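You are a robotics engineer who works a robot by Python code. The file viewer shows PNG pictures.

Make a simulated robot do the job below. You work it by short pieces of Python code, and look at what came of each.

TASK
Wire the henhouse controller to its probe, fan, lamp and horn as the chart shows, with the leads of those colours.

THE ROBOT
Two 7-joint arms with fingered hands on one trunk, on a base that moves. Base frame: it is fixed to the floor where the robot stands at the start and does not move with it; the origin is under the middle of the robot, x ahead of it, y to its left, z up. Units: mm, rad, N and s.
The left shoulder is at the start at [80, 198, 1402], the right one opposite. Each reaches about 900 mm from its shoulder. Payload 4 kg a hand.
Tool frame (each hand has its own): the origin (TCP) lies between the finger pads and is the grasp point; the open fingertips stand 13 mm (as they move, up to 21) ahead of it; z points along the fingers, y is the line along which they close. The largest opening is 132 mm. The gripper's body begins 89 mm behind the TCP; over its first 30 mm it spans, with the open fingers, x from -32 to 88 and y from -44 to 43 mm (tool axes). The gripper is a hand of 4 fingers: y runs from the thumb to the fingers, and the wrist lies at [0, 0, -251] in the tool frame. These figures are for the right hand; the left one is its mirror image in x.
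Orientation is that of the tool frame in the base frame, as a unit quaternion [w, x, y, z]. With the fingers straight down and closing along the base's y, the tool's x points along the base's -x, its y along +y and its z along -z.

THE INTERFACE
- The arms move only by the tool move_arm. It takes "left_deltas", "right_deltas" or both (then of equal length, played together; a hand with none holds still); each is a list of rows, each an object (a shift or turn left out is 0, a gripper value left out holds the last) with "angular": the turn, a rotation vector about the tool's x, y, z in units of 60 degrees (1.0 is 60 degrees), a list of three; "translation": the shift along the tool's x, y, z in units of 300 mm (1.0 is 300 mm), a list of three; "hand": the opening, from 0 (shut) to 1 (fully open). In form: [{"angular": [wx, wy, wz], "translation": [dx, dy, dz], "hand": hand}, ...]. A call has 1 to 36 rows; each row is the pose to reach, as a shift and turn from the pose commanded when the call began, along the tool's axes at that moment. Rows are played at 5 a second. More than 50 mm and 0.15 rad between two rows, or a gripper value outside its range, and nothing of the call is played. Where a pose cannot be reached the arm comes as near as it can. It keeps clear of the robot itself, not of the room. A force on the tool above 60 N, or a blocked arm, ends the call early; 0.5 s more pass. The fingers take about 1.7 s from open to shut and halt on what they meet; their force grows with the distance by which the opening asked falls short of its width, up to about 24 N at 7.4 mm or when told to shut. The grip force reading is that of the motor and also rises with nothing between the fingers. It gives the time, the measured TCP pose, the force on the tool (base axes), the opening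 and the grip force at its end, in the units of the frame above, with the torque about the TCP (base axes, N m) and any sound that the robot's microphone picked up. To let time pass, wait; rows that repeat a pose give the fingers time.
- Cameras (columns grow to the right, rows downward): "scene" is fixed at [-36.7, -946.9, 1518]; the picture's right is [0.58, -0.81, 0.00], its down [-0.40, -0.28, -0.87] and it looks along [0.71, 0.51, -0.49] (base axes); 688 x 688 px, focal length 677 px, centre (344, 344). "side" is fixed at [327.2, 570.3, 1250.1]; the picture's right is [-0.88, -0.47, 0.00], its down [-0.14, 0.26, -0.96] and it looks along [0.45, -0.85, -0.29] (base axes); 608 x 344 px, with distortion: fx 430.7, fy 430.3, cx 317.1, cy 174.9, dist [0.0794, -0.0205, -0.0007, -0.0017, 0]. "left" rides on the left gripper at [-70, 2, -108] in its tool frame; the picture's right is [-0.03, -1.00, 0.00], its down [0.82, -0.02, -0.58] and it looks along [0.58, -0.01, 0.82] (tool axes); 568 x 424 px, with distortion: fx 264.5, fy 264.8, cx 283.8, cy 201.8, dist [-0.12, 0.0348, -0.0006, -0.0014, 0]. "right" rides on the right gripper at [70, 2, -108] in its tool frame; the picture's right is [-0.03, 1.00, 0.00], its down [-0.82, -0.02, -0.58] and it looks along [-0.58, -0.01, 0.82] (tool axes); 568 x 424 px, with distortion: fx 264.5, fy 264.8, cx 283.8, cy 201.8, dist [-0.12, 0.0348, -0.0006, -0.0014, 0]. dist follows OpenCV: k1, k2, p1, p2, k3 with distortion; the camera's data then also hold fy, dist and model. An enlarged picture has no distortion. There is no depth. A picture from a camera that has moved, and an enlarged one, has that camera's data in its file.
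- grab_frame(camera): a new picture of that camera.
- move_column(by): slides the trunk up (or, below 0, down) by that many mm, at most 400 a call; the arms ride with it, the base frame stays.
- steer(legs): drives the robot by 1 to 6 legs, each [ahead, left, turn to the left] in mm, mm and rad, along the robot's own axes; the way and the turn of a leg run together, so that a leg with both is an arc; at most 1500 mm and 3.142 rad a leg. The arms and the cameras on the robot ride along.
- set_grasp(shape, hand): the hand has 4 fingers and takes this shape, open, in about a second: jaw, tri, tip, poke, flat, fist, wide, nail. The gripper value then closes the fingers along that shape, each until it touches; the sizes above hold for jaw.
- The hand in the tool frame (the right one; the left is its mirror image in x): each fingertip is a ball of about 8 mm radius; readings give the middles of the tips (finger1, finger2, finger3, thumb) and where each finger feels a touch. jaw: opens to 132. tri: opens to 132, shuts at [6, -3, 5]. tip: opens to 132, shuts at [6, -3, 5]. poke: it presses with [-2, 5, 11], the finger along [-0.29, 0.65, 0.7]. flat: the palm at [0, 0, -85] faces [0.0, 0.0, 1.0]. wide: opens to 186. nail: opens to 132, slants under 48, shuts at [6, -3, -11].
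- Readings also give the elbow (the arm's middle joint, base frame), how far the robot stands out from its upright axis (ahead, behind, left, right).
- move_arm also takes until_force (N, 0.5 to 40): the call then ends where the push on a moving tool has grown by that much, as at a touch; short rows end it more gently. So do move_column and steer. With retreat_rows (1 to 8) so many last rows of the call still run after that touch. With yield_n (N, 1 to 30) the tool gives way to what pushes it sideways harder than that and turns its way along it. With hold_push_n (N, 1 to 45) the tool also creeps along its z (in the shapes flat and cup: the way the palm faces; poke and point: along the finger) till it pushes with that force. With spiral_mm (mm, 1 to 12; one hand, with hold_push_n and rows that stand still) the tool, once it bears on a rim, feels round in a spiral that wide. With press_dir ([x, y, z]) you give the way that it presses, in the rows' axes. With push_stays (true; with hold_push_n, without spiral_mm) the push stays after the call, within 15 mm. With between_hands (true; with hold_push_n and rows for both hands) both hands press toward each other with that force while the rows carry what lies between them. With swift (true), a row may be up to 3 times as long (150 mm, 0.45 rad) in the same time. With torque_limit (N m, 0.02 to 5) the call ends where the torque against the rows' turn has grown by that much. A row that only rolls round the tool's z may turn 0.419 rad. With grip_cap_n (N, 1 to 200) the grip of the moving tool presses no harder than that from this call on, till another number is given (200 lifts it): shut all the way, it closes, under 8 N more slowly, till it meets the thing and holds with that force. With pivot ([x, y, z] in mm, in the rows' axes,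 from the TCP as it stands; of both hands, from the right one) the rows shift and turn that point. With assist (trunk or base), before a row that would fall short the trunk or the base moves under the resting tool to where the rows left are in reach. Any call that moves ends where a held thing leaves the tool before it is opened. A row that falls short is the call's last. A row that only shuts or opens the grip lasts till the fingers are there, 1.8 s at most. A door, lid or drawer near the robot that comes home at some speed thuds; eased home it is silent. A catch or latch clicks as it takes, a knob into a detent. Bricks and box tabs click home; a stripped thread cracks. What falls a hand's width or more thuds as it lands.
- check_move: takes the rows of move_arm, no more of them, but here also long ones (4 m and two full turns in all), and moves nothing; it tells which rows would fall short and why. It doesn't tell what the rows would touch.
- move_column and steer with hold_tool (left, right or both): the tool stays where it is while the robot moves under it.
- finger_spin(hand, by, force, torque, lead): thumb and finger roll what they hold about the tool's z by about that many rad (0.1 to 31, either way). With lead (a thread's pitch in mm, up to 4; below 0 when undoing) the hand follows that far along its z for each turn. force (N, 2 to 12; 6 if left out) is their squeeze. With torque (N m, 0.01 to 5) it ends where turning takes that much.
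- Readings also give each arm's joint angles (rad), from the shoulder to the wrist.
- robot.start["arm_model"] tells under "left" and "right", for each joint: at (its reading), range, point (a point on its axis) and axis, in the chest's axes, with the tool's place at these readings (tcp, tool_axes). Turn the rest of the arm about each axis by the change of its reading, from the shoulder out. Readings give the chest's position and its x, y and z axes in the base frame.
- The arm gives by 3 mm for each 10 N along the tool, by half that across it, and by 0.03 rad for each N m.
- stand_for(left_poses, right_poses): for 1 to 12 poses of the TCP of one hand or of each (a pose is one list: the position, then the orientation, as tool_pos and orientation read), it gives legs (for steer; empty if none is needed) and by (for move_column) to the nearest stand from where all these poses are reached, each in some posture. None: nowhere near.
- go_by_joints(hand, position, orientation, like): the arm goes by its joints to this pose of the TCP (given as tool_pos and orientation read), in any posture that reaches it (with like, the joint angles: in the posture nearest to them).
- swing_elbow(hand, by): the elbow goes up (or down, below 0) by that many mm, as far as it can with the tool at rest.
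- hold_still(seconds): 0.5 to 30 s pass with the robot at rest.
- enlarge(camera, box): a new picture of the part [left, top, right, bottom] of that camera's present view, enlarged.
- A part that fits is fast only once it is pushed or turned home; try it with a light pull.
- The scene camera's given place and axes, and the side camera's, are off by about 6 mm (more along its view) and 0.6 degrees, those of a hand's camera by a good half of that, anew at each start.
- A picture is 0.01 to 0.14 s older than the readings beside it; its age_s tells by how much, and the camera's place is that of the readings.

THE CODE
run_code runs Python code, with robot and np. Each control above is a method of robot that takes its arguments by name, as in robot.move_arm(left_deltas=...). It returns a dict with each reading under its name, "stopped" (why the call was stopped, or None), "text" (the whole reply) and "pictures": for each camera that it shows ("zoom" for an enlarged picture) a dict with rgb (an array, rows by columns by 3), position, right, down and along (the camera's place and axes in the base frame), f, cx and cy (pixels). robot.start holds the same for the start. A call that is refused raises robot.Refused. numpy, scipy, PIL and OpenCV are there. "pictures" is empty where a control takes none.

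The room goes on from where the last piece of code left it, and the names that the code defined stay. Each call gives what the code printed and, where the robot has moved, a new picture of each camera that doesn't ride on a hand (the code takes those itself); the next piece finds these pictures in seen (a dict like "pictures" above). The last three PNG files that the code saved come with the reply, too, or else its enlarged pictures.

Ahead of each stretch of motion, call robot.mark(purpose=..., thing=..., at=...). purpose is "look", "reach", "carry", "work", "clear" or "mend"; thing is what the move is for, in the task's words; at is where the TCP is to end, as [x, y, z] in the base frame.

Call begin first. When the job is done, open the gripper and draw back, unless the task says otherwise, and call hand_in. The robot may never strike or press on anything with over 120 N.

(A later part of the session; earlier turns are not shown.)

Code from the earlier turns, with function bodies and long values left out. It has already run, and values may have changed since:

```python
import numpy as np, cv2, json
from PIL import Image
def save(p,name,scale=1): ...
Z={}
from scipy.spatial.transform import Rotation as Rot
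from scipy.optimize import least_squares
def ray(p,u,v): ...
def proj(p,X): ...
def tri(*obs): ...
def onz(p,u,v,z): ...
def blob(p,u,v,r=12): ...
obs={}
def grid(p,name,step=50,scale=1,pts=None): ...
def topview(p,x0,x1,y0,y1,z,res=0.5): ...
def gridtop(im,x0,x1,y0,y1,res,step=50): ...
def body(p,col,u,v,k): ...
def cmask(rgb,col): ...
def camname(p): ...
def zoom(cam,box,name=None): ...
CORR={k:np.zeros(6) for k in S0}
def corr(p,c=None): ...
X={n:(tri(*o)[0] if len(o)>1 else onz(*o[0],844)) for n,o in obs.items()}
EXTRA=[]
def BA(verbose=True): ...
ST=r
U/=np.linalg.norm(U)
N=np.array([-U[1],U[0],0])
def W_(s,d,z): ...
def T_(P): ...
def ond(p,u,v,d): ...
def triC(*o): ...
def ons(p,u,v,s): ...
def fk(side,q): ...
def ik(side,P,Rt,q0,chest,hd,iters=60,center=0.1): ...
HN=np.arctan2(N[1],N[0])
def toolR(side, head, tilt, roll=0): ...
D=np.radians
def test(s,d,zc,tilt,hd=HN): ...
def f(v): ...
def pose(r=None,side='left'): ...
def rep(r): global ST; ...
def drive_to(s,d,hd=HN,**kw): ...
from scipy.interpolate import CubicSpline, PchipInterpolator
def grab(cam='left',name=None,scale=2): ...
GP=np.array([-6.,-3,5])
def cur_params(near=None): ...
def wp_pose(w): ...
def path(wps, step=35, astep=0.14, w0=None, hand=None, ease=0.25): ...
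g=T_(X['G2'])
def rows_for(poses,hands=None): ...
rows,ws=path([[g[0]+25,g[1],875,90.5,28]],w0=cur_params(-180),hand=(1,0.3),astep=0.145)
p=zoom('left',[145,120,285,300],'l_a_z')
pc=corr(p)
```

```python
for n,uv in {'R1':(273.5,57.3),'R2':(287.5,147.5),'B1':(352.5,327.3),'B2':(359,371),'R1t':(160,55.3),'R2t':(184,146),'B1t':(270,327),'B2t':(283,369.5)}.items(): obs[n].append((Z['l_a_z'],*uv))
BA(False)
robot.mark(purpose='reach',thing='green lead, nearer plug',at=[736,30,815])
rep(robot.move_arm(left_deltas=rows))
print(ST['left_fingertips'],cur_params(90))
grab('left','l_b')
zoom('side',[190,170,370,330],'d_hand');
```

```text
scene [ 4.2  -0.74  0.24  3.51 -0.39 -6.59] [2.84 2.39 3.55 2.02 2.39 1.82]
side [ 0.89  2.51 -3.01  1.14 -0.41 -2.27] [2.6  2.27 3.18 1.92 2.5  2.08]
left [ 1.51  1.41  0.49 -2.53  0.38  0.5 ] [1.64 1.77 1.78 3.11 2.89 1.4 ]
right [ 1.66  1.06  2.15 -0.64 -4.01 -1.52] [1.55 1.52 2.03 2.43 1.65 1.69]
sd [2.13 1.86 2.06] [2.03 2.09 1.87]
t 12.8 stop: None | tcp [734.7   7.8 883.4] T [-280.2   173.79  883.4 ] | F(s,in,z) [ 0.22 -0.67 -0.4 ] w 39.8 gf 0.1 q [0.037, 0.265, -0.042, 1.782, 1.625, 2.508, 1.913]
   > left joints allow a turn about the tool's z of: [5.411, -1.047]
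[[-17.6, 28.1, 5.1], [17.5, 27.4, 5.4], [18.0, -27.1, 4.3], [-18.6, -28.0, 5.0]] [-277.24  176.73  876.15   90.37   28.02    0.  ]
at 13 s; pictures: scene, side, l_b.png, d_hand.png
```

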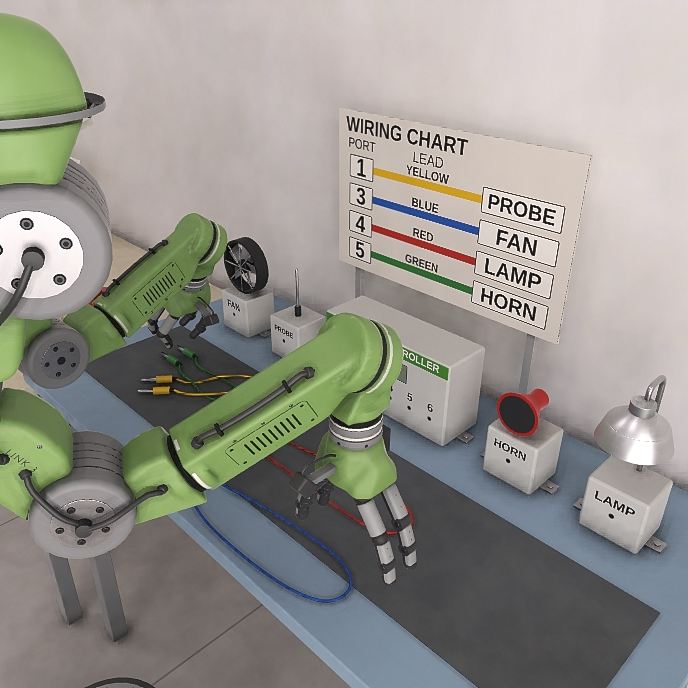

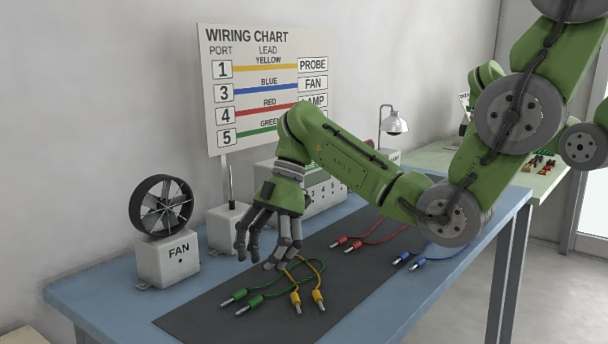

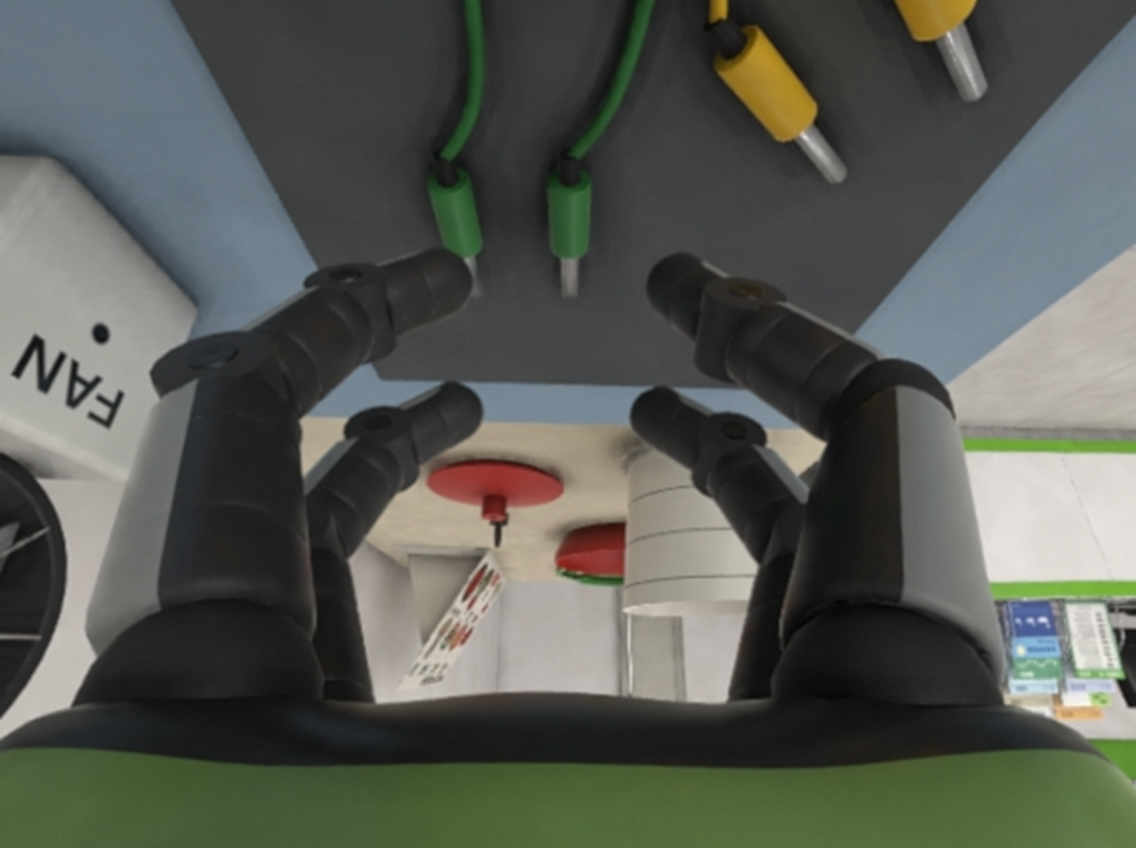

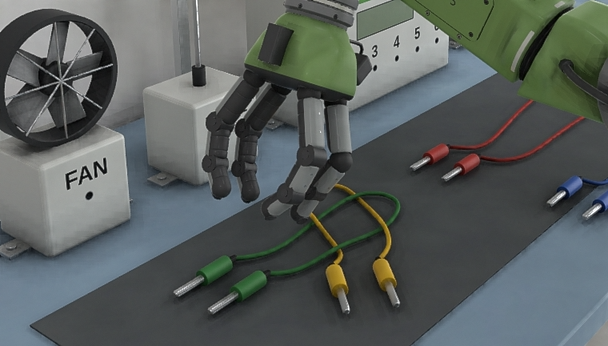

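```python
def intool(X_): P,Rm=pose();return Rm.T@(np.asarray(X_)-P)
def ontoolx(p,u,v,x):
    o,e=ray(corr(p),u,v);P,Rm=pose();o=Rm.T@(o-P);e=Rm.T@e;return o+e*(x-o[0])/e[0]
p=Z['l_b']
for uv in [(445,281),(677,284)]: print('tip',ontoolx(p,uv[0]/2-.25,uv[1]/2-.25,-18))
for uv in [(347,275),(213,353),(743,291)]: print('hinge',ontoolx(p,uv[0]/2,uv[1]/2,-29))
for uv in [(457,408),(657,413)]: print('tipF',ontoolx(p,uv[0]/2-.25,uv[1]/2-.25,18))
print(ST['left_elbow'],T_(ST['left_elbow']))
a=zoom('scene',[135,250,245,360],'s_hand')
b=zoom('side',[215,160,335,280],'d_hand')
c=zoom('left',[200,0,510,170],'l_b_z')
P,Rm=pose()
pts=[P+Rm@np.array(t) for t in ST['left_fingertips']]+[P+Rm@np.array(t) for t in [(-70,2,-108),(-88,0,-89),(-88,0,-119),(32,0,-89),(50,0,-101),(50,0,-132)]]
grid(a,'s_hand.png',50,1.5,proj(corr(a),np.array(pts)))
grid(b,'d_hand.png',50,2,proj(corr(b),np.array(pts)))
grid(c,'l_b_z.png',50,2,[proj(corr(c),X[n]) for n in ['G1','G2','Y1','Y2','G1t','G2t','Y1t','Y2t']])
```

```text
tip [-18.    28.98  16.  ]
tip [-18.   -29.77  17.28]
hinge [-29.    43.37  -8.01]
hinge [-29.    54.12 -39.96]
hinge [-29.   -36.56 -12.26]
tipF [18.   28.55 11.37]
tipF [ 18.   -27.92  10.72]
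[422.3, -70.9, 1011.0] [-150.33  468.61 1011.  ]
at 13 s; pictures: s_hand.png, d_hand.png, l_b_z.png
```

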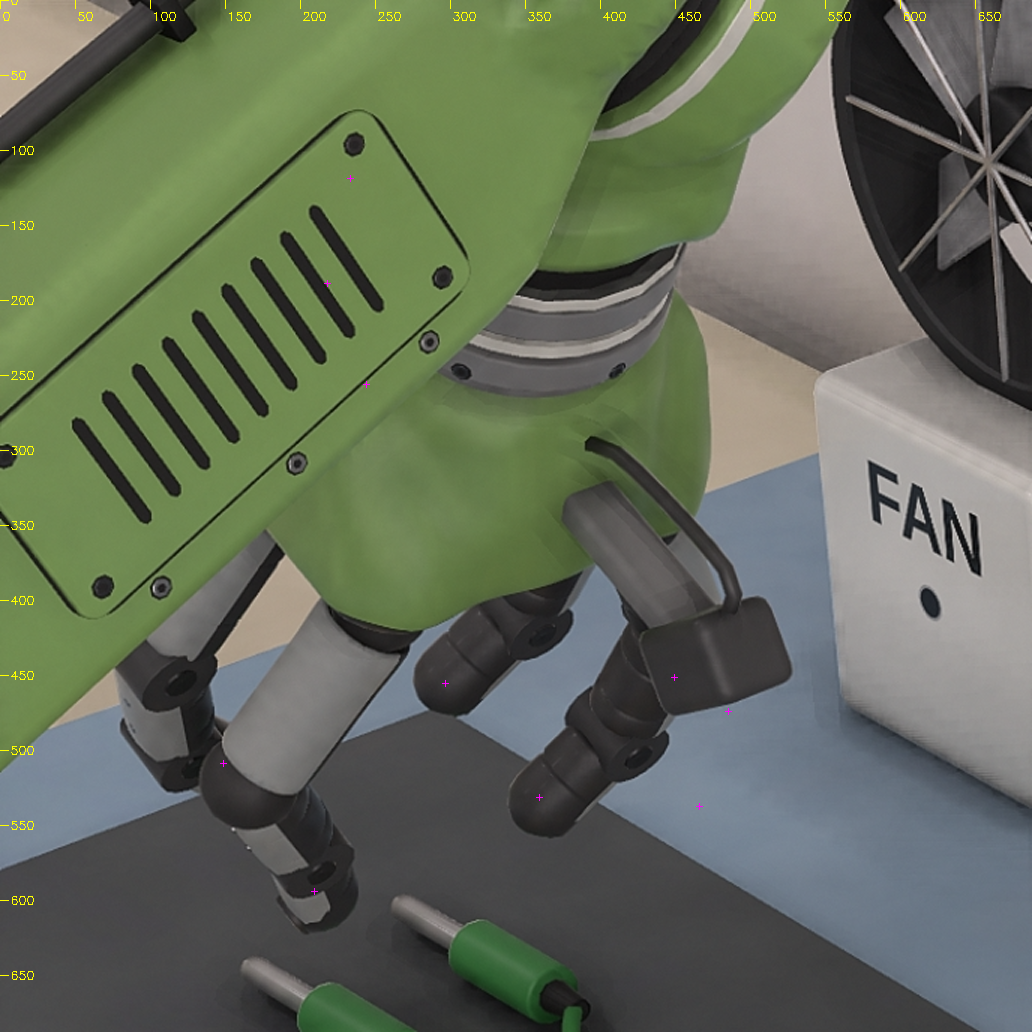

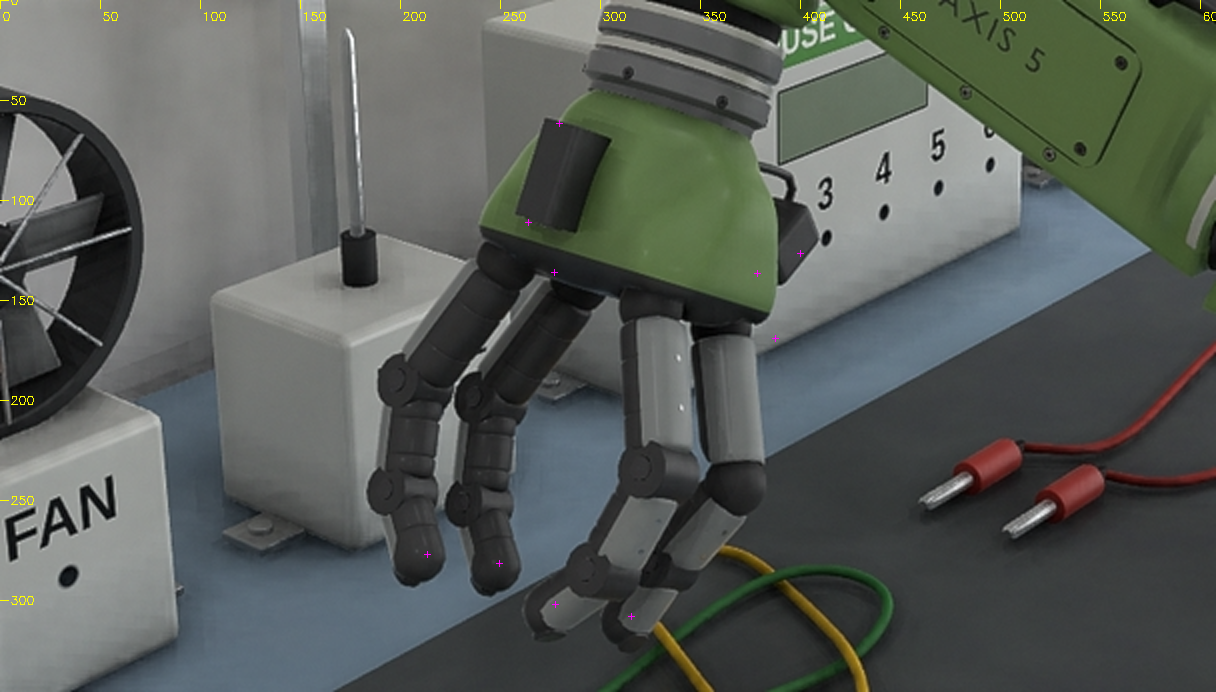

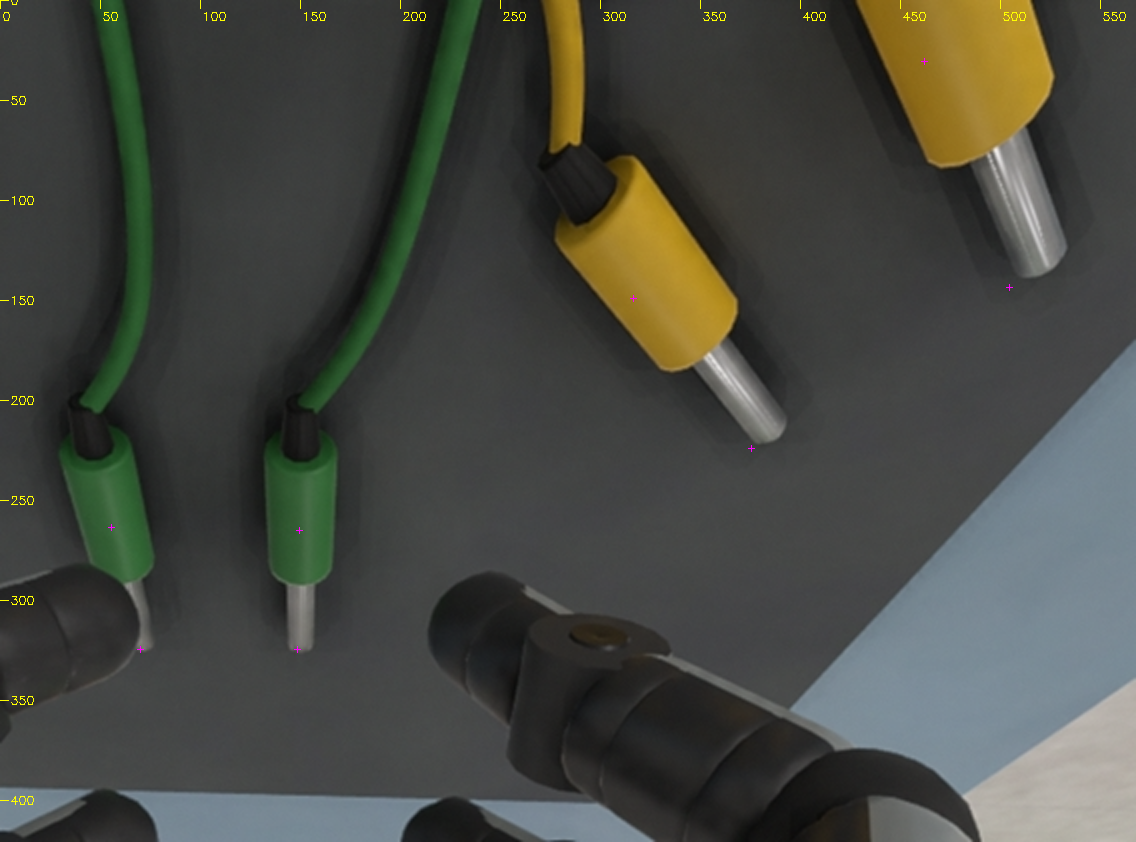

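```python
def cyl_hull(p,C,a,L,r,n=24):
    a=a/np.linalg.norm(a);e1=np.cross(a,[0,0,1.]);e1/=np.linalg.norm(e1);e2=np.cross(a,e1)
    th=np.linspace(0,2*np.pi,n,endpoint=False);ring=np.outer(np.cos(th),e1)*r+np.outer(np.sin(th),e2)*r
    pts=np.concatenate([C+a*L/2+ring,C-a*L/2+ring])
    return cv2.convexHull(proj(p,pts).astype(np.float32))[:,0]
def draw_plug(im,p,C,a,scale=1,col=(255,0,255)):
    a=a/np.linalg.norm(a)
    for c,L,r in [(C,30,7),(C+a*28.5,27,3),(C-a*19.5,9,3)]:
        h=cyl_hull(p,c,a,L,r);cv2.polylines(im,[np.round(((h+.5)*scale-.5)*16).astype(np.int32)],True,col,1,cv2.LINE_AA,4)
def draw_ball(im,p,C,r=8,scale=1,col=(0,255,255)):
    d=C-p['position'];d/=np.linalg.norm(d);e1=np.cross(d,[0,0,1.]);e1/=np.linalg.norm(e1);e2=np.cross(d,e1)
    th=np.linspace(0,2*np.pi,32,endpoint=False);h=proj(p,C+r*(np.outer(np.cos(th),e1)+np.outer(np.sin(th),e2)))
    cv2.polylines(im,[np.round(((h+.5)*scale-.5)*16).astype(np.int32)],True,col,1,cv2.LINE_AA,4)
def up(p,scale): return cv2.resize(p['rgb'],None,fx=scale,fy=scale,interpolation=cv2.INTER_CUBIC)
def tipsW(r=None):
    r=r or ST;P,Rm=pose(r);return [P+Rm@np.array(t) for t in r['left_fingertips']]
for n,uv in {'G1':(53.5,251),'G2':(150.3,253),'Y1':(323,128.5),'G2t':(150,320),'Y1t':(384,212),'Y2t':(520,124)}.items(): obs[n].append((Z['l_b_z'],*uv))
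FT=[]
tw=tipsW()
FT+=[(Z['l_b_z'],tw[0],(39,313.5)),(Z['l_b_z'],tw[3],(244,316)),(Z['l_b'],tw[1],(228.3,204)),(Z['l_b'],tw[2],(328.3,206))]
FT+=[(Z['s_hand'],tw[0],(363.3,533.3)),(Z['s_hand'],tw[1],(300,452)),(Z['d_hand'],tw[0],(247.5,283.5)),(Z['d_hand'],tw[1],(209,278.5))]
def ftres(C,P):
    r=[]
    for p,Xw,uv in FT:
        q=corr(p,C[p['cam']]);r+=list((proj(q,Xw)-uv)*((Xw-q['position'])@q['along'])/q['f']/1.0)
    return r
EXTRA[:]=[ftres]
BA(True)
print(np.array(ftres(CORR,X)).reshape(-1,2))
p=Z['l_b_z'];im=up(p,2);pc=corr(p)
for n in ['G1','G2','Y1','Y2']: draw_plug(im,pc,X[n],X[n+'t']-X[n],2)
for t in tw: draw_ball(im,pc,t,8,2)
Image.fromarray(im).save('o.png')
```

```text
1 [ 856.64 -297.89  845.42] [0.0, 0.0, 0.0]
2 [ 849.15 -342.22  845.42] [0.1, 0.0, 0.1]
3 [ 841.42 -386.56  845.42] [0.1, 0.0, 0.1]
4 [ 833.83 -430.87  845.43] [0.1, 0.0, 0.1]
5 [ 826.36 -475.2   845.42] [0.1, 0.1, 0.1]
6 [ 818.66 -519.54  845.44] [0.1, 0.0, 0.1]
fan [911.97  24.29 845.41] [0.0, 0.0]
probe [ 883.21 -142.81  845.42] [0.2, 0.1, 0.2]
G1 [773.7   23.45 810.07] [0.4, 0.5, 0.6]
G2 [734.59  29.37 810.11] [0.3, 0.3, 0.5]
Y1 [675.31 -12.61 810.18] [1.0, 0.6, 0.7]
Y2 [644.57 -38.63 810.27] [0.5, 0.9]
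R1 [ 702.47 -269.41  810.19] [0.3, 0.3, 0.4]
R2 [ 663.18 -262.95  810.27] [0.3, 0.1, 0.8, 0.4]
B1 [ 552.37 -263.94  810.15] [0.6, 0.3, 0.8, 0.4, 0.8]
B2 [ 514.36 -258.31  807.79] [0.8, 0.1, 0.4, 0.0, 0.7]
lamp [ 763.7  -842.11  845.37] [0.2, 0.1]
horn [ 792.21 -674.63  845.42] [0.0]
G1t [780.17  65.57 808.91] [0.4, 0.4]
G2t [740.77  71.3  809.1 ] [0.8, 0.1, 0.9]
Y1t [647.28  20.89 809.51] [0.2, 0.2, 0.2]
Y2t [616.71  -5.94 809.22] [0.3, 0.6, 0.4]
R1t [ 709.87 -227.84  810.31] [0.8, 0.5, 0.3, 0.8]
R2t [ 670.52 -221.3   810.31] [0.7, 0.2, 0.4, 0.4]
B1t [ 559.63 -222.02  809.83] [0.8, 0.4, 0.3, 0.7, 0.1]
B2t [ 523.16 -217.16  808.09] [0.4, 0.8, 0.4, 0.7, 0.2]
matNL [612.66 184.07 803.13] [0.4, 0.6]
scene [ 1.52  1.18 -0.99  4.34  1.15 -5.76] [2.41 2.17 3.04 1.77 1.79 1.62]
side [ 1.67  0.68 -3.11  0.25  1.94 -2.29] [2.   1.72 2.02 1.72 2.25 1.79]
left [ 1.78  4.58  2.25 -1.66  3.36  0.79] [0.62 0.62 0.62 2.71 2.46 1.26]
right [ 0.9  -0.5   0.02 -0.48 -4.4  -0.25] [1.05 1.07 1.36 2.07 1.46 1.4 ]
sd [0.88 0.76 0.69] [0.58 0.75 0.6 ]
[[-0.37  0.27]
 [-1.03 -0.1 ]
 [-1.02 -0.05]
 [-0.37  0.9 ]
 [-0.65 -1.14]
 [-0.32  0.58]
 [-1.63 -0.33]
 [-0.06  0.15]]
at 13 s; pictures: o.png
```

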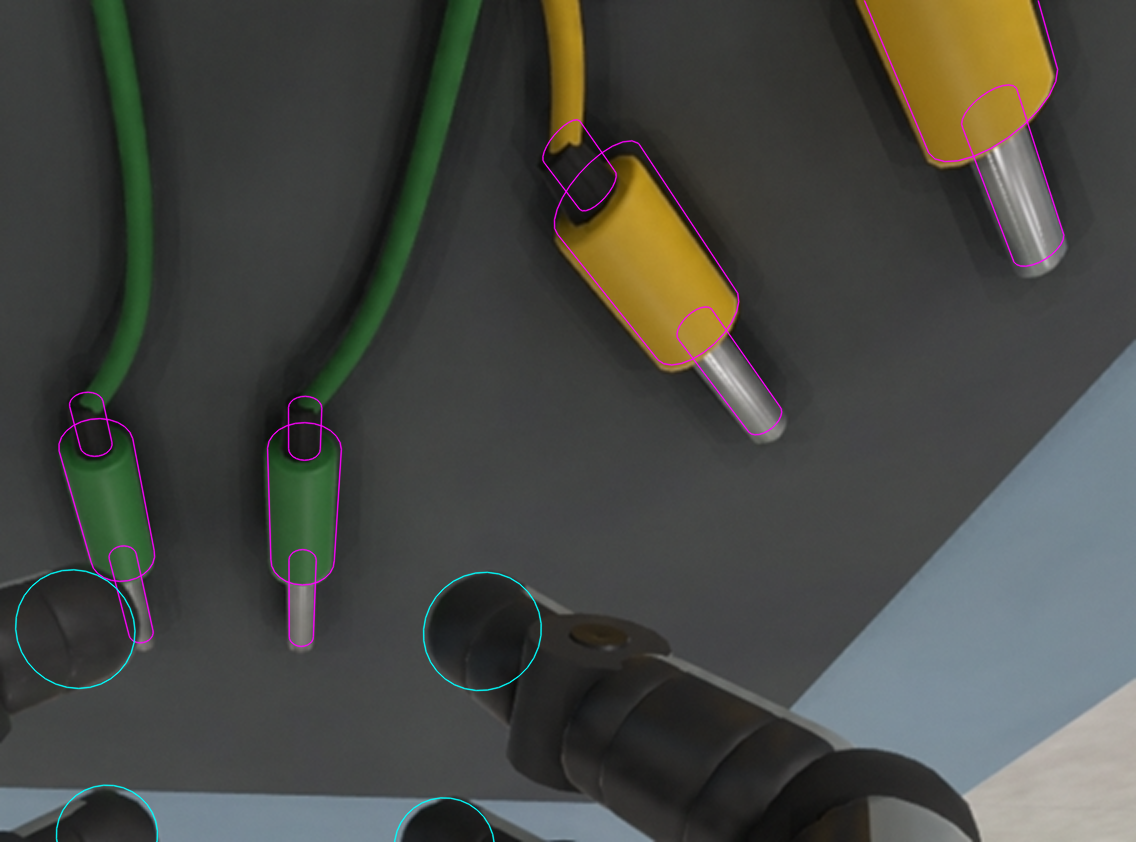

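```python
d=X['6']-X['1'];U=d.copy();U[2]=0;U/=np.linalg.norm(U);N=np.array([-U[1],U[0],0]);O=X['1'].copy();O[2]=0;HN=np.arctan2(N[1],N[0])
GP=np.array([-18.,0,5])
def hdT(a): return np.degrees(np.arctan2(a[1],a[0])-HN)
def dirT(h): return np.array([-np.sin(D(h)),-np.cos(D(h)),0])   # heading -> (s,d,z)
def mv(wps,hand=None,step=35,astep=0.14,w0=None,check=True,ease=0.25,**kw):
    rows,ws=path(wps,step,astep,w0,hand,ease)
    if check:
        t=robot.check_move(left_deltas=rows)['text']
        if 'every row is in reach' not in t:
            print(t);raise RuntimeError('not in reach')
    r=rep(robot.move_arm(left_deltas=rows,**kw));print('   pinch',cur_params(wps[-1][3]),'rows',len(rows));return r
for n in X: print(n,T_(X[n]),end='; ')
print()
h=hdT(X['G2t']-X['G2']);g=T_(X['G2'])-6*dirT(h);print(h,g,cur_params(90))
robot.mark(purpose='reach',thing='green lead, nearer plug',at=wp_pose([*g,h,28,0])[0].tolist())
mv([[g[0]+2,g[1],835,h,28],[g[0],g[1],817,h,28]],hand=(0.3,0.19),step=20)
mv([[g[0],g[1],809,h,28]],step=1.5,ease=0,until_force=2.0)
print(ST['text'])
def show(name,box=[200,60,370,260],plugs=(),scale=2):
    p=zoom('left',box);Z[name]=p;im=up(p,scale);pc=corr(p)
    for C,a in plugs: draw_plug(im,pc,C,a,scale)
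    for t in tipsW(): draw_ball(im,pc,t,8,scale)
    Image.fromarray(im).save(name+'.png');return p
show('o',plugs=[(X['G2'],X['G2t']-X['G2'])])
zoom('side',[205,240,335,330],'d_hand');
```

```text
1 [  0.     0.   845.42]; 2 [ 44.95  -0.1  845.42]; 3 [ 89.96   0.02 845.42]; 4 [134.92   0.03 845.43]; 5 [179.87  -0.1  845.42]; 6 [224.87   0.   845.44]; fan [-326.91   -0.12  845.41]; probe [-157.34    0.    845.42]; G1 [-302.72  136.02  810.07]; G2 [-301.95  175.56  810.11]; Y1 [-250.56  226.91  810.18]; Y2 [-219.73  252.81  810.27]; R1 [ -2.03 156.76 810.19]; R2 [ -1.77 196.58 810.27]; B1 [ 17.92 305.64 810.15]; B2 [ 18.79 344.05 807.79]; lamp [552.09  -0.3  845.37]; horn [382.21  -0.12 845.42]; G1t [-345.33  136.75  808.91]; G2t [-344.33  176.55  809.1 ]; Y1t [-278.85  260.19  809.51]; Y2t [-247.24  285.79  809.22]; R1t [-44.26 156.49 810.31]; R2t [-44.06 196.38 810.31]; B1t [-24.62 305.56 809.83]; B2t [-23.25 342.32 808.09]; matNL [-433.84  321.87  803.13]; 
91.33645091244038 [-295.96  175.42  810.11] [-267.17  171.64  870.53   90.46   28.02    0.  ]
t 14.2 stop: None | tcp [735.5  36.5 830.2] T [-309.13  175.87  830.2 ] | F(s,in,z) [-0.41  0.03 -0.2 ] w 25.3 gf 0.1 q [0.103, 0.276, -0.119, 1.682, 1.852, 2.217, 2.157]
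   > left joints allow a turn about the tool's z of: [5.236, -0.698]
   pinch [-295.65  175.61  817.27   91.44   28.28    0.  ] rows 5
t 15.8 stop: stopped in row 5 (left hand): the force on the tool changed by as much as was asked; the commanded pose now lies on the row's line, as far along as the tool got | tcp [734.4  36.7 825.5] T [-309.14  176.99  825.5 ] | F(s,in,z) [0.38 0.17 0.3 ] w 25.9 gf 0.1 q [0.108, 0.272, -0.122, 1.679, 1.873, 2.194, 2.175]
   > left_touch: [[-22.3, 18.9, 15.1], -, -, -]
   > left joints allow a turn about the tool's z of: [5.236, -0.698]
   > stopped in row 5 (left hand): the force on the tool changed by as much as was asked; the commanded pose now lies on the row's line, as far along as the tool got
   pinch [-295.6   176.62  812.64   91.52   28.      0.  ] rows 6
t: 15.8
left_tool_pos: [734.4, 36.7, 825.5]
left_orientation: [-0.158, 0.733, 0.635, 0.183]
left_ft_force: [0.1, -0.4, 0.3]
left_wrist_torque: [-0.02, 0.01, -0.03]
left_width: 25.9
left_gripper_force: 0.1
left_shape: tip
left_fingertips: [[-18.2, 20.1, 4.9], [16.8, 20.2, 4.5], [18.3, -19.9, 5.1], [-17.6, -20.2, 5.0]]
left_touch: [[-22.3, 18.9, 15.1], -, -, -]
left_joint angles: [0.108, 0.272, -0.122, 1.679, 1.873, 2.194, 2.175]
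left_elbow: [412.3, -61.5, 1004.4]
right_tool_pos: [465.6, -606.8, 912.1]
right_orientation: [-0.001, 0.085, 0.996, 0.001]
right_ft_force: [0.8, -0.5, 0.0]
right_wrist_torque: [-0.02, 0.0, -0.02]
right_width: 131.7
right_gripper_force: 0.0
right_shape: jaw
right_fingertips: [[18.0, 74.2, 4.8], [-18.1, 74.1, 4.8], [-17.9, -73.8, 4.8], [17.3, -73.6, 5.1]]
right_joint angles: [0.457, -0.689, 1.07, 1.667, 1.894, 2.81, -0.134]
right_elbow: [232.8, -438.8, 1053.7]
left joints allow a turn about the tool's z of: [5.236, -0.698]
trunk travel left (down, up): [-737.0, 103.0]
robot x, y, heading: [196.3, -234.4, -0.163]
stands out: [550.0, 275.0, 391.0, 402.0]
chest position: [197.8, -236.2, 1327.5]
chest axes: [[0.9859, -0.1674, -0.0016], [0.1674, 0.9859, 0.0001], [0.0016, -0.0003, 1.0]]
stopped in row 5 (left hand): the force on the tool changed by as much as was asked; the commanded pose now lies on the row's line, as far along as the tool got
at 16 s; pictures: scene, side, o.png, d_hand.png
```

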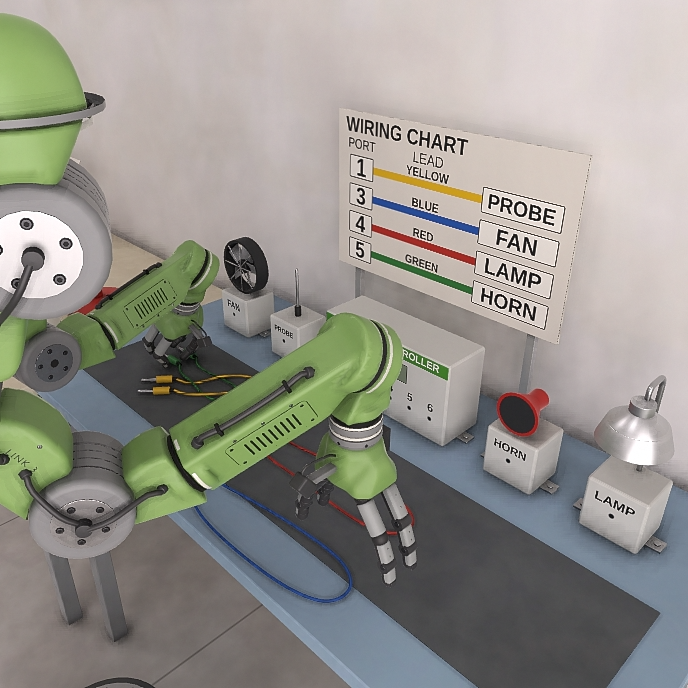

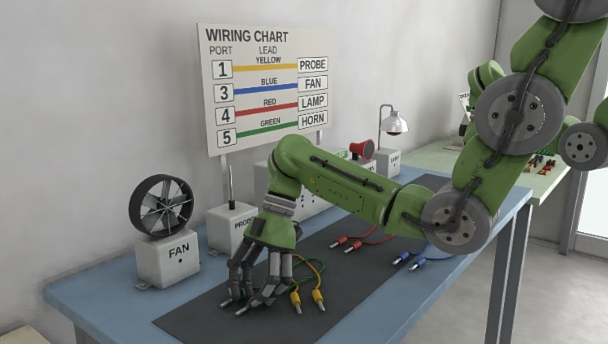

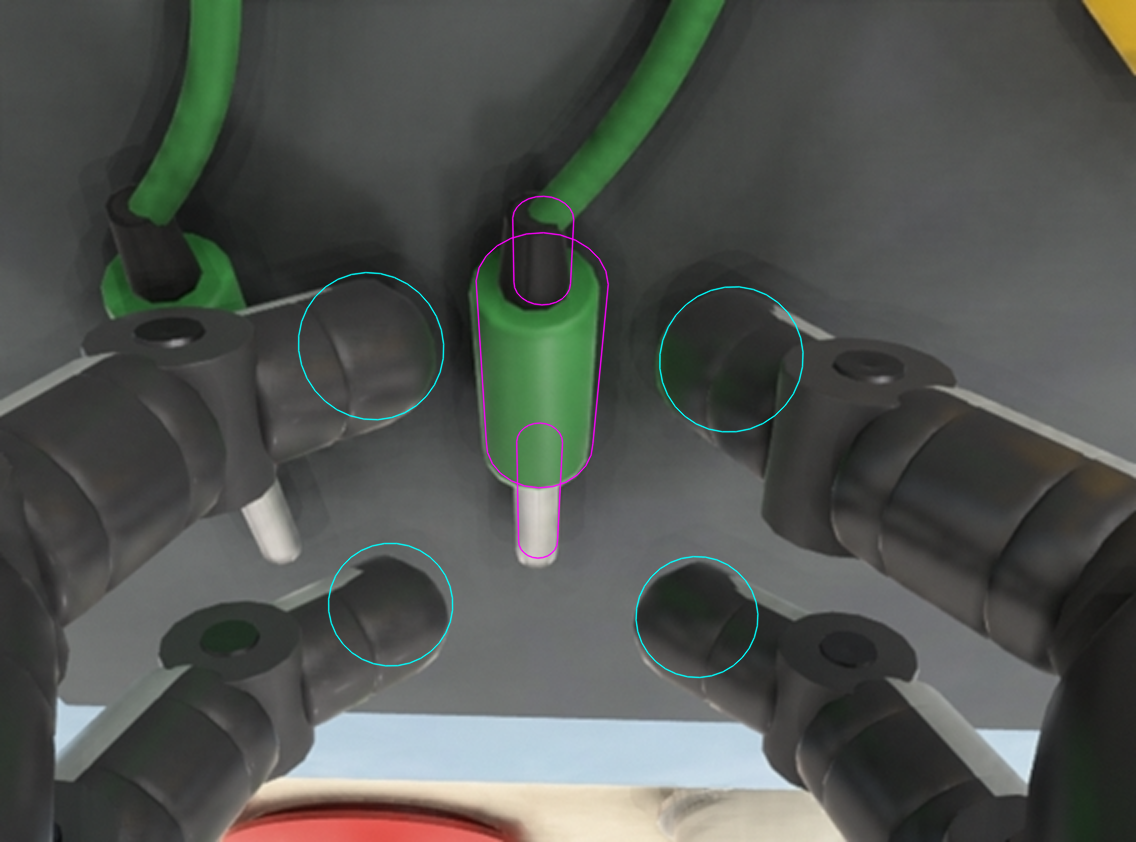

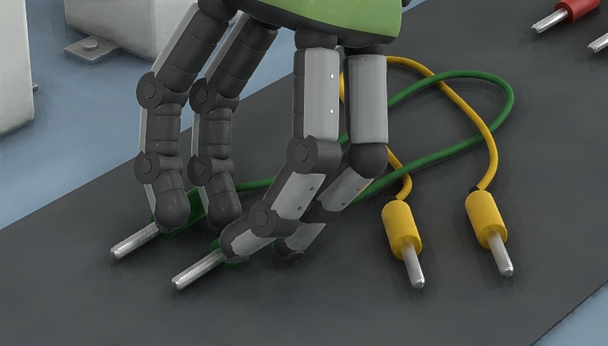

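```python
def fingers(w,n=1,**kw):
    r=rep(robot.move_arm(left_deltas=[{'hand':float(w/132)}]*n,**kw));print('   tips',r['left_fingertips']);return r
fingers(5.5)
c=cur_params(91)
robot.mark(purpose='carry',thing='green lead, nearer plug (over the yellow plug, to undo the first crossing)',at=W_(-275,300,830).tolist())
mv([[c[0]+6,c[1],838,c[3],28]],step=10)
print(ST['left_fingertips'])
show('o',plugs=[])
zoom('side',[205,225,335,330],'d_hand');
```

```text
t 17.1 stop: None | tcp [734.3  36.8 825.4] T [-309.23  177.11  825.4 ] | F(s,in,z) [0.15 0.33 0.5 ] w 10.8 gf 9.6 q [0.108, 0.272, -0.122, 1.679, 1.873, 2.194, 2.175]
   > left_touch: [[-19.3, 6.8, 6.2], -, -, [-19.1, -6.0, 6.0]]
   > left joints allow a turn about the tool's z of: [5.236, -0.698]
   tips [[-17.8, 11.6, 4.6], [18.3, 6.6, 1.6], [18.9, -5.9, 1.9], [-17.9, -10.5, 3.7]]
t 18.4 stop: None | tcp [733.5  30.7 851. ] T [-303.08  176.87  851.  ] | F(s,in,z) [-0.07  0.39 -0.5 ] w 9.5 gf 10.7 q [0.093, 0.262, -0.08, 1.73, 1.778, 2.325, 2.061]
   > left_touch: [[-18.7, 5.9, 6.2], -, -, [-18.8, -5.9, 6.3]]
   > left joints allow a turn about the tool's z of: [5.061, -0.873]
   pinch [-289.5   176.52  838.18   91.44   27.82    0.  ] rows 4
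[[-17.5, 12.4, 5.7], [18.3, 6.6, 1.6], [18.9, -5.9, 1.9], [-17.7, -11.3, 4.6]]
at 18 s; pictures: scene, side, o.png, d_hand.png
```

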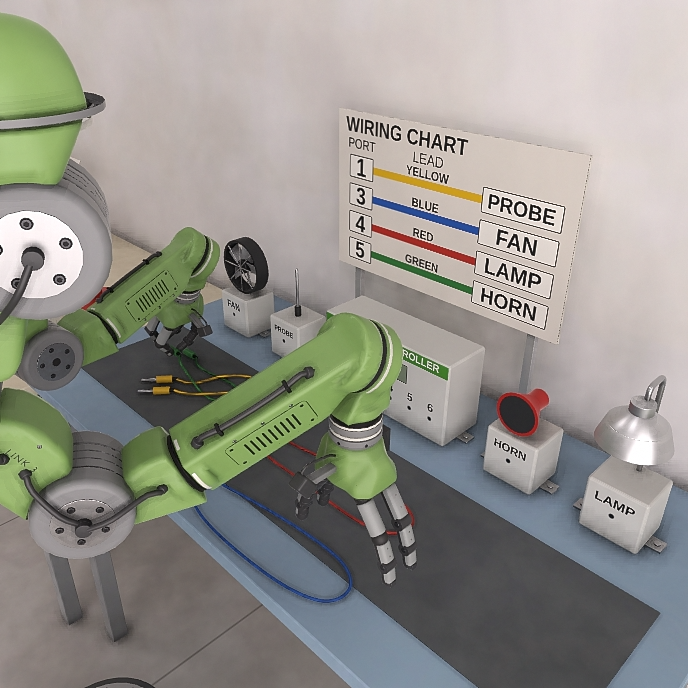

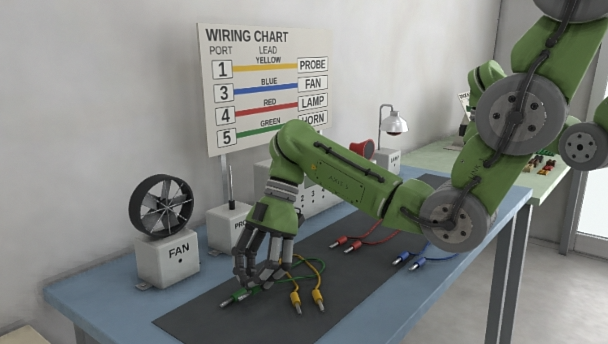

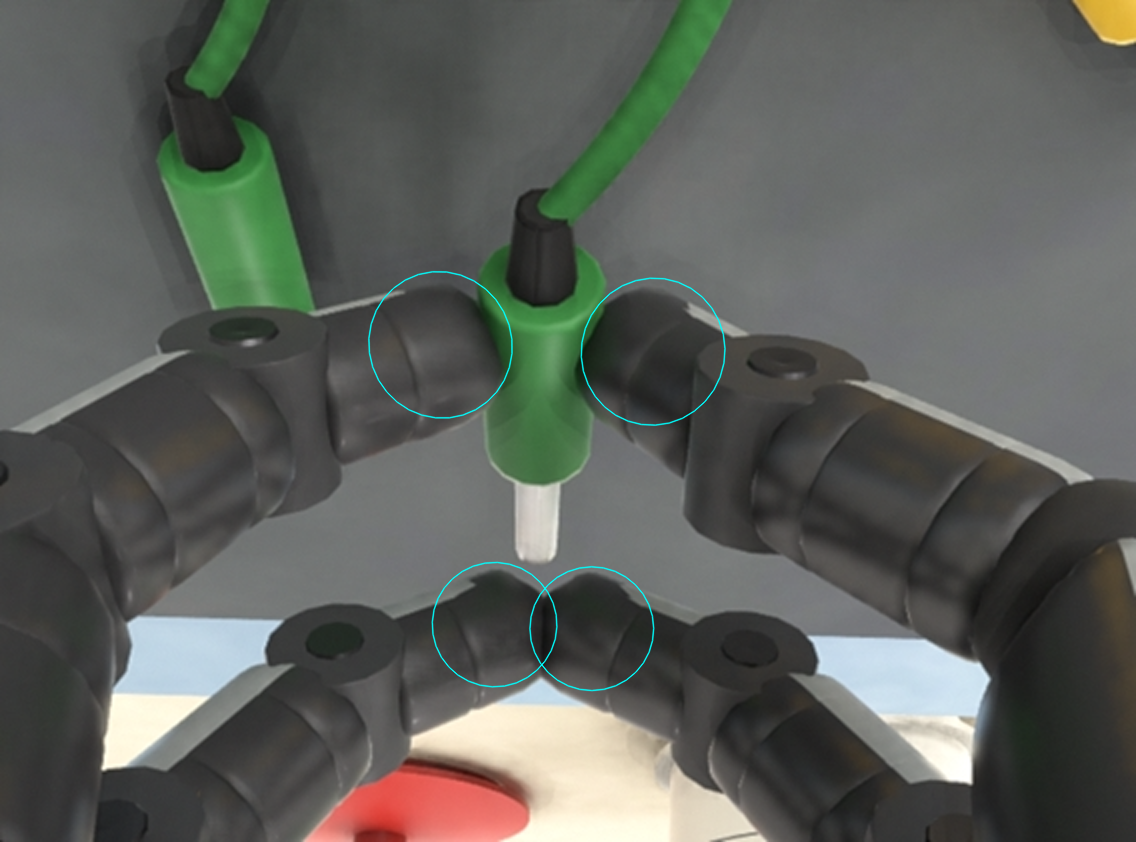

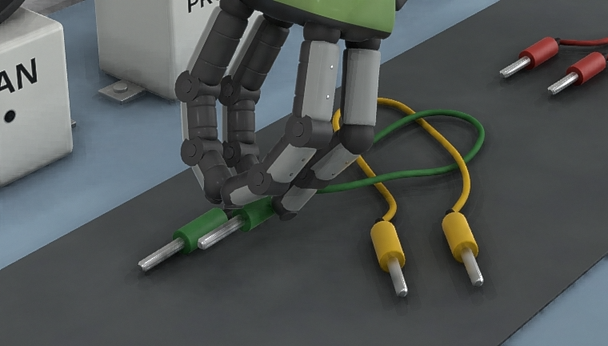

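```python
def top(p,name,s0=-380,s1=-40,d0=60,d1=360,z=806,res=0.33,pts=(),step=20):
    ss=np.arange(s0,s1,res);ds=np.arange(d0,d1,res)
    Dg,Sg=np.meshgrid(ds,ss,indexing='ij')
    Xw=O+Sg[...,None]*U-Dg[...,None]*N+np.array([0,0,z])
    pc=corr(p);uv=proj(pc,Xw).astype(np.float32)
    bad=((Xw-pc['position'])@pc['along']<0.45*np.linalg.norm(Xw-pc['position'],axis=-1));uv[bad]=-10
    im=cv2.remap(p['rgb'],uv[...,0],uv[...,1],cv2.INTER_CUBIC)
    for s in np.arange(np.ceil(s0/step)*step,s1,step):
        cv2.putText(im,str(int(s)),(int((s-s0)/res)-14,12),0,0.38,(255,255,0),1)
        for dd in np.arange(np.ceil(d0/step)*step,d1,step): cv2.circle(im,(int((s-s0)/res),int((dd-d0)/res)),1,(255,255,255),-1)
    for dd in np.arange(np.ceil(d0/step)*step,d1,step): cv2.putText(im,str(int(dd)),(2,int((dd-d0)/res)+4),0,0.38,(255,255,0),1)
    for q in pts: cv2.drawMarker(im,(int((q[0]-s0)/res),int((q[1]-d0)/res)),(255,0,255),cv2.MARKER_CROSS,11,1)
    Image.fromarray(im).save(name+'.png');return im
top(Z['s_leads'],'t1');top(Z['d_hand'],'t2');
```

```text
at 18 s; pictures: t1.png, t2.png
```

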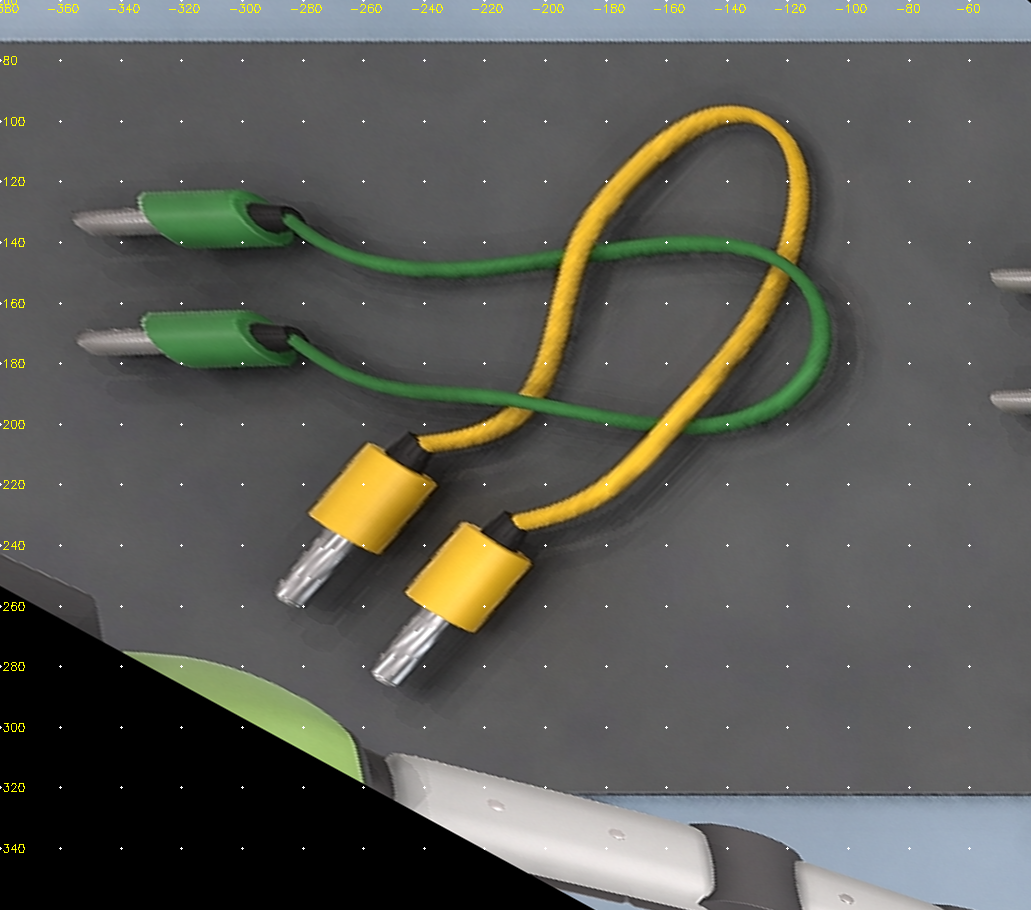

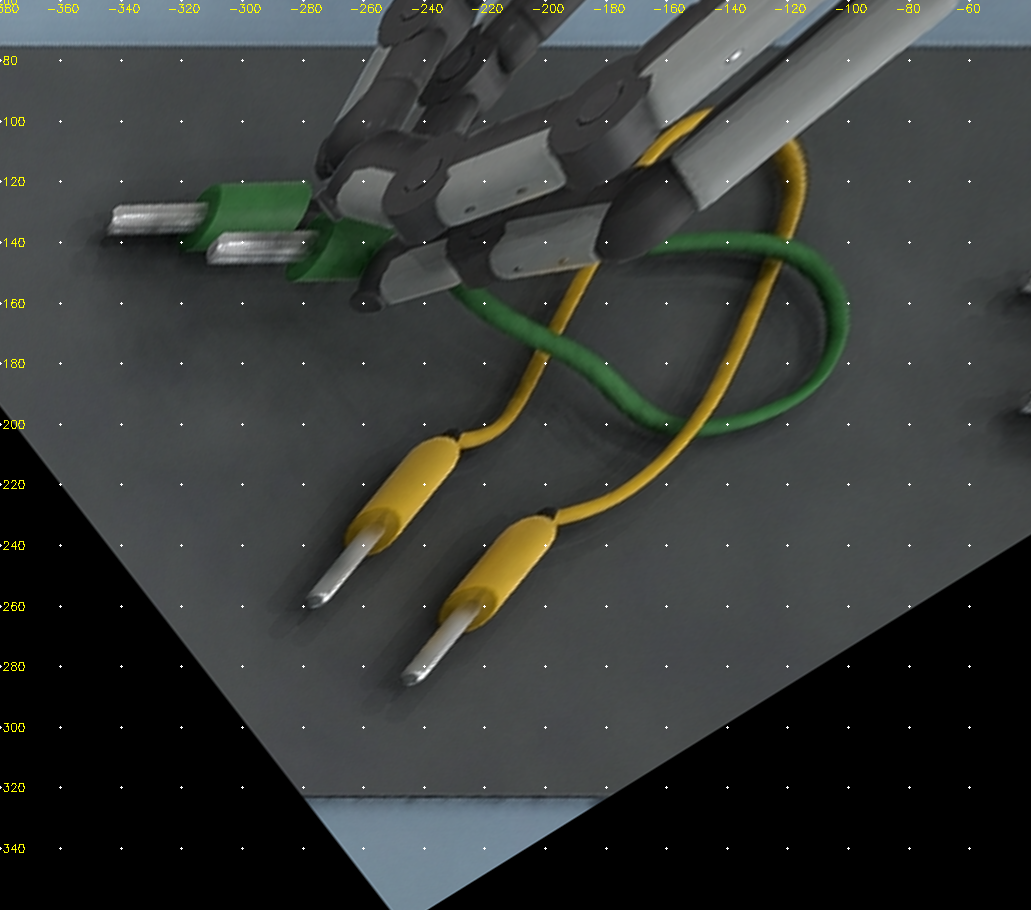

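```python
robot.mark(purpose='carry',thing='green lead, nearer plug (over the yellow plug, to undo the first crossing)',at=wp_pose([-314,270,813,112,28,0])[0].tolist())
mv([[-286,225,852,100,28],[-303,278,845,110,28],[-313,290,820,112,28]],step=20)
print(ST['left_fingertips'])
a=zoom('scene',[100,320,280,440],'s_z');b=zoom('side',[215,235,365,344],'d_z');c=grab('left','l',2)
top(a,'t1');top(b,'t2');save(c,'l.png',2)
```

```text
t 20.7 stop: None | tcp [621.9  72.8 835.3] T [-325.73  293.97  835.3 ] | F(s,in,z) [-0.13  0.18  0.5 ] w 7.3 gf 9.0 q [0.202, 0.035, -0.054, 1.923, 1.609, 2.534, 2.124]
   > left_touch: [[-18.9, 7.6, 6.5], -, -, [-19.3, -5.3, 7.0]]
   > left joints allow a turn about the tool's z of: [5.236, -0.873]
   pinch [-313.19  288.92  822.4   111.93   28.15    0.  ] rows 9
[[-18.1, 13.4, 4.9], [18.6, 5.8, 2.8], [18.9, -5.9, 1.9], [-17.5, -9.5, 5.4]]
at 21 s; pictures: scene, side, t1.png, t2.png, l.png
```

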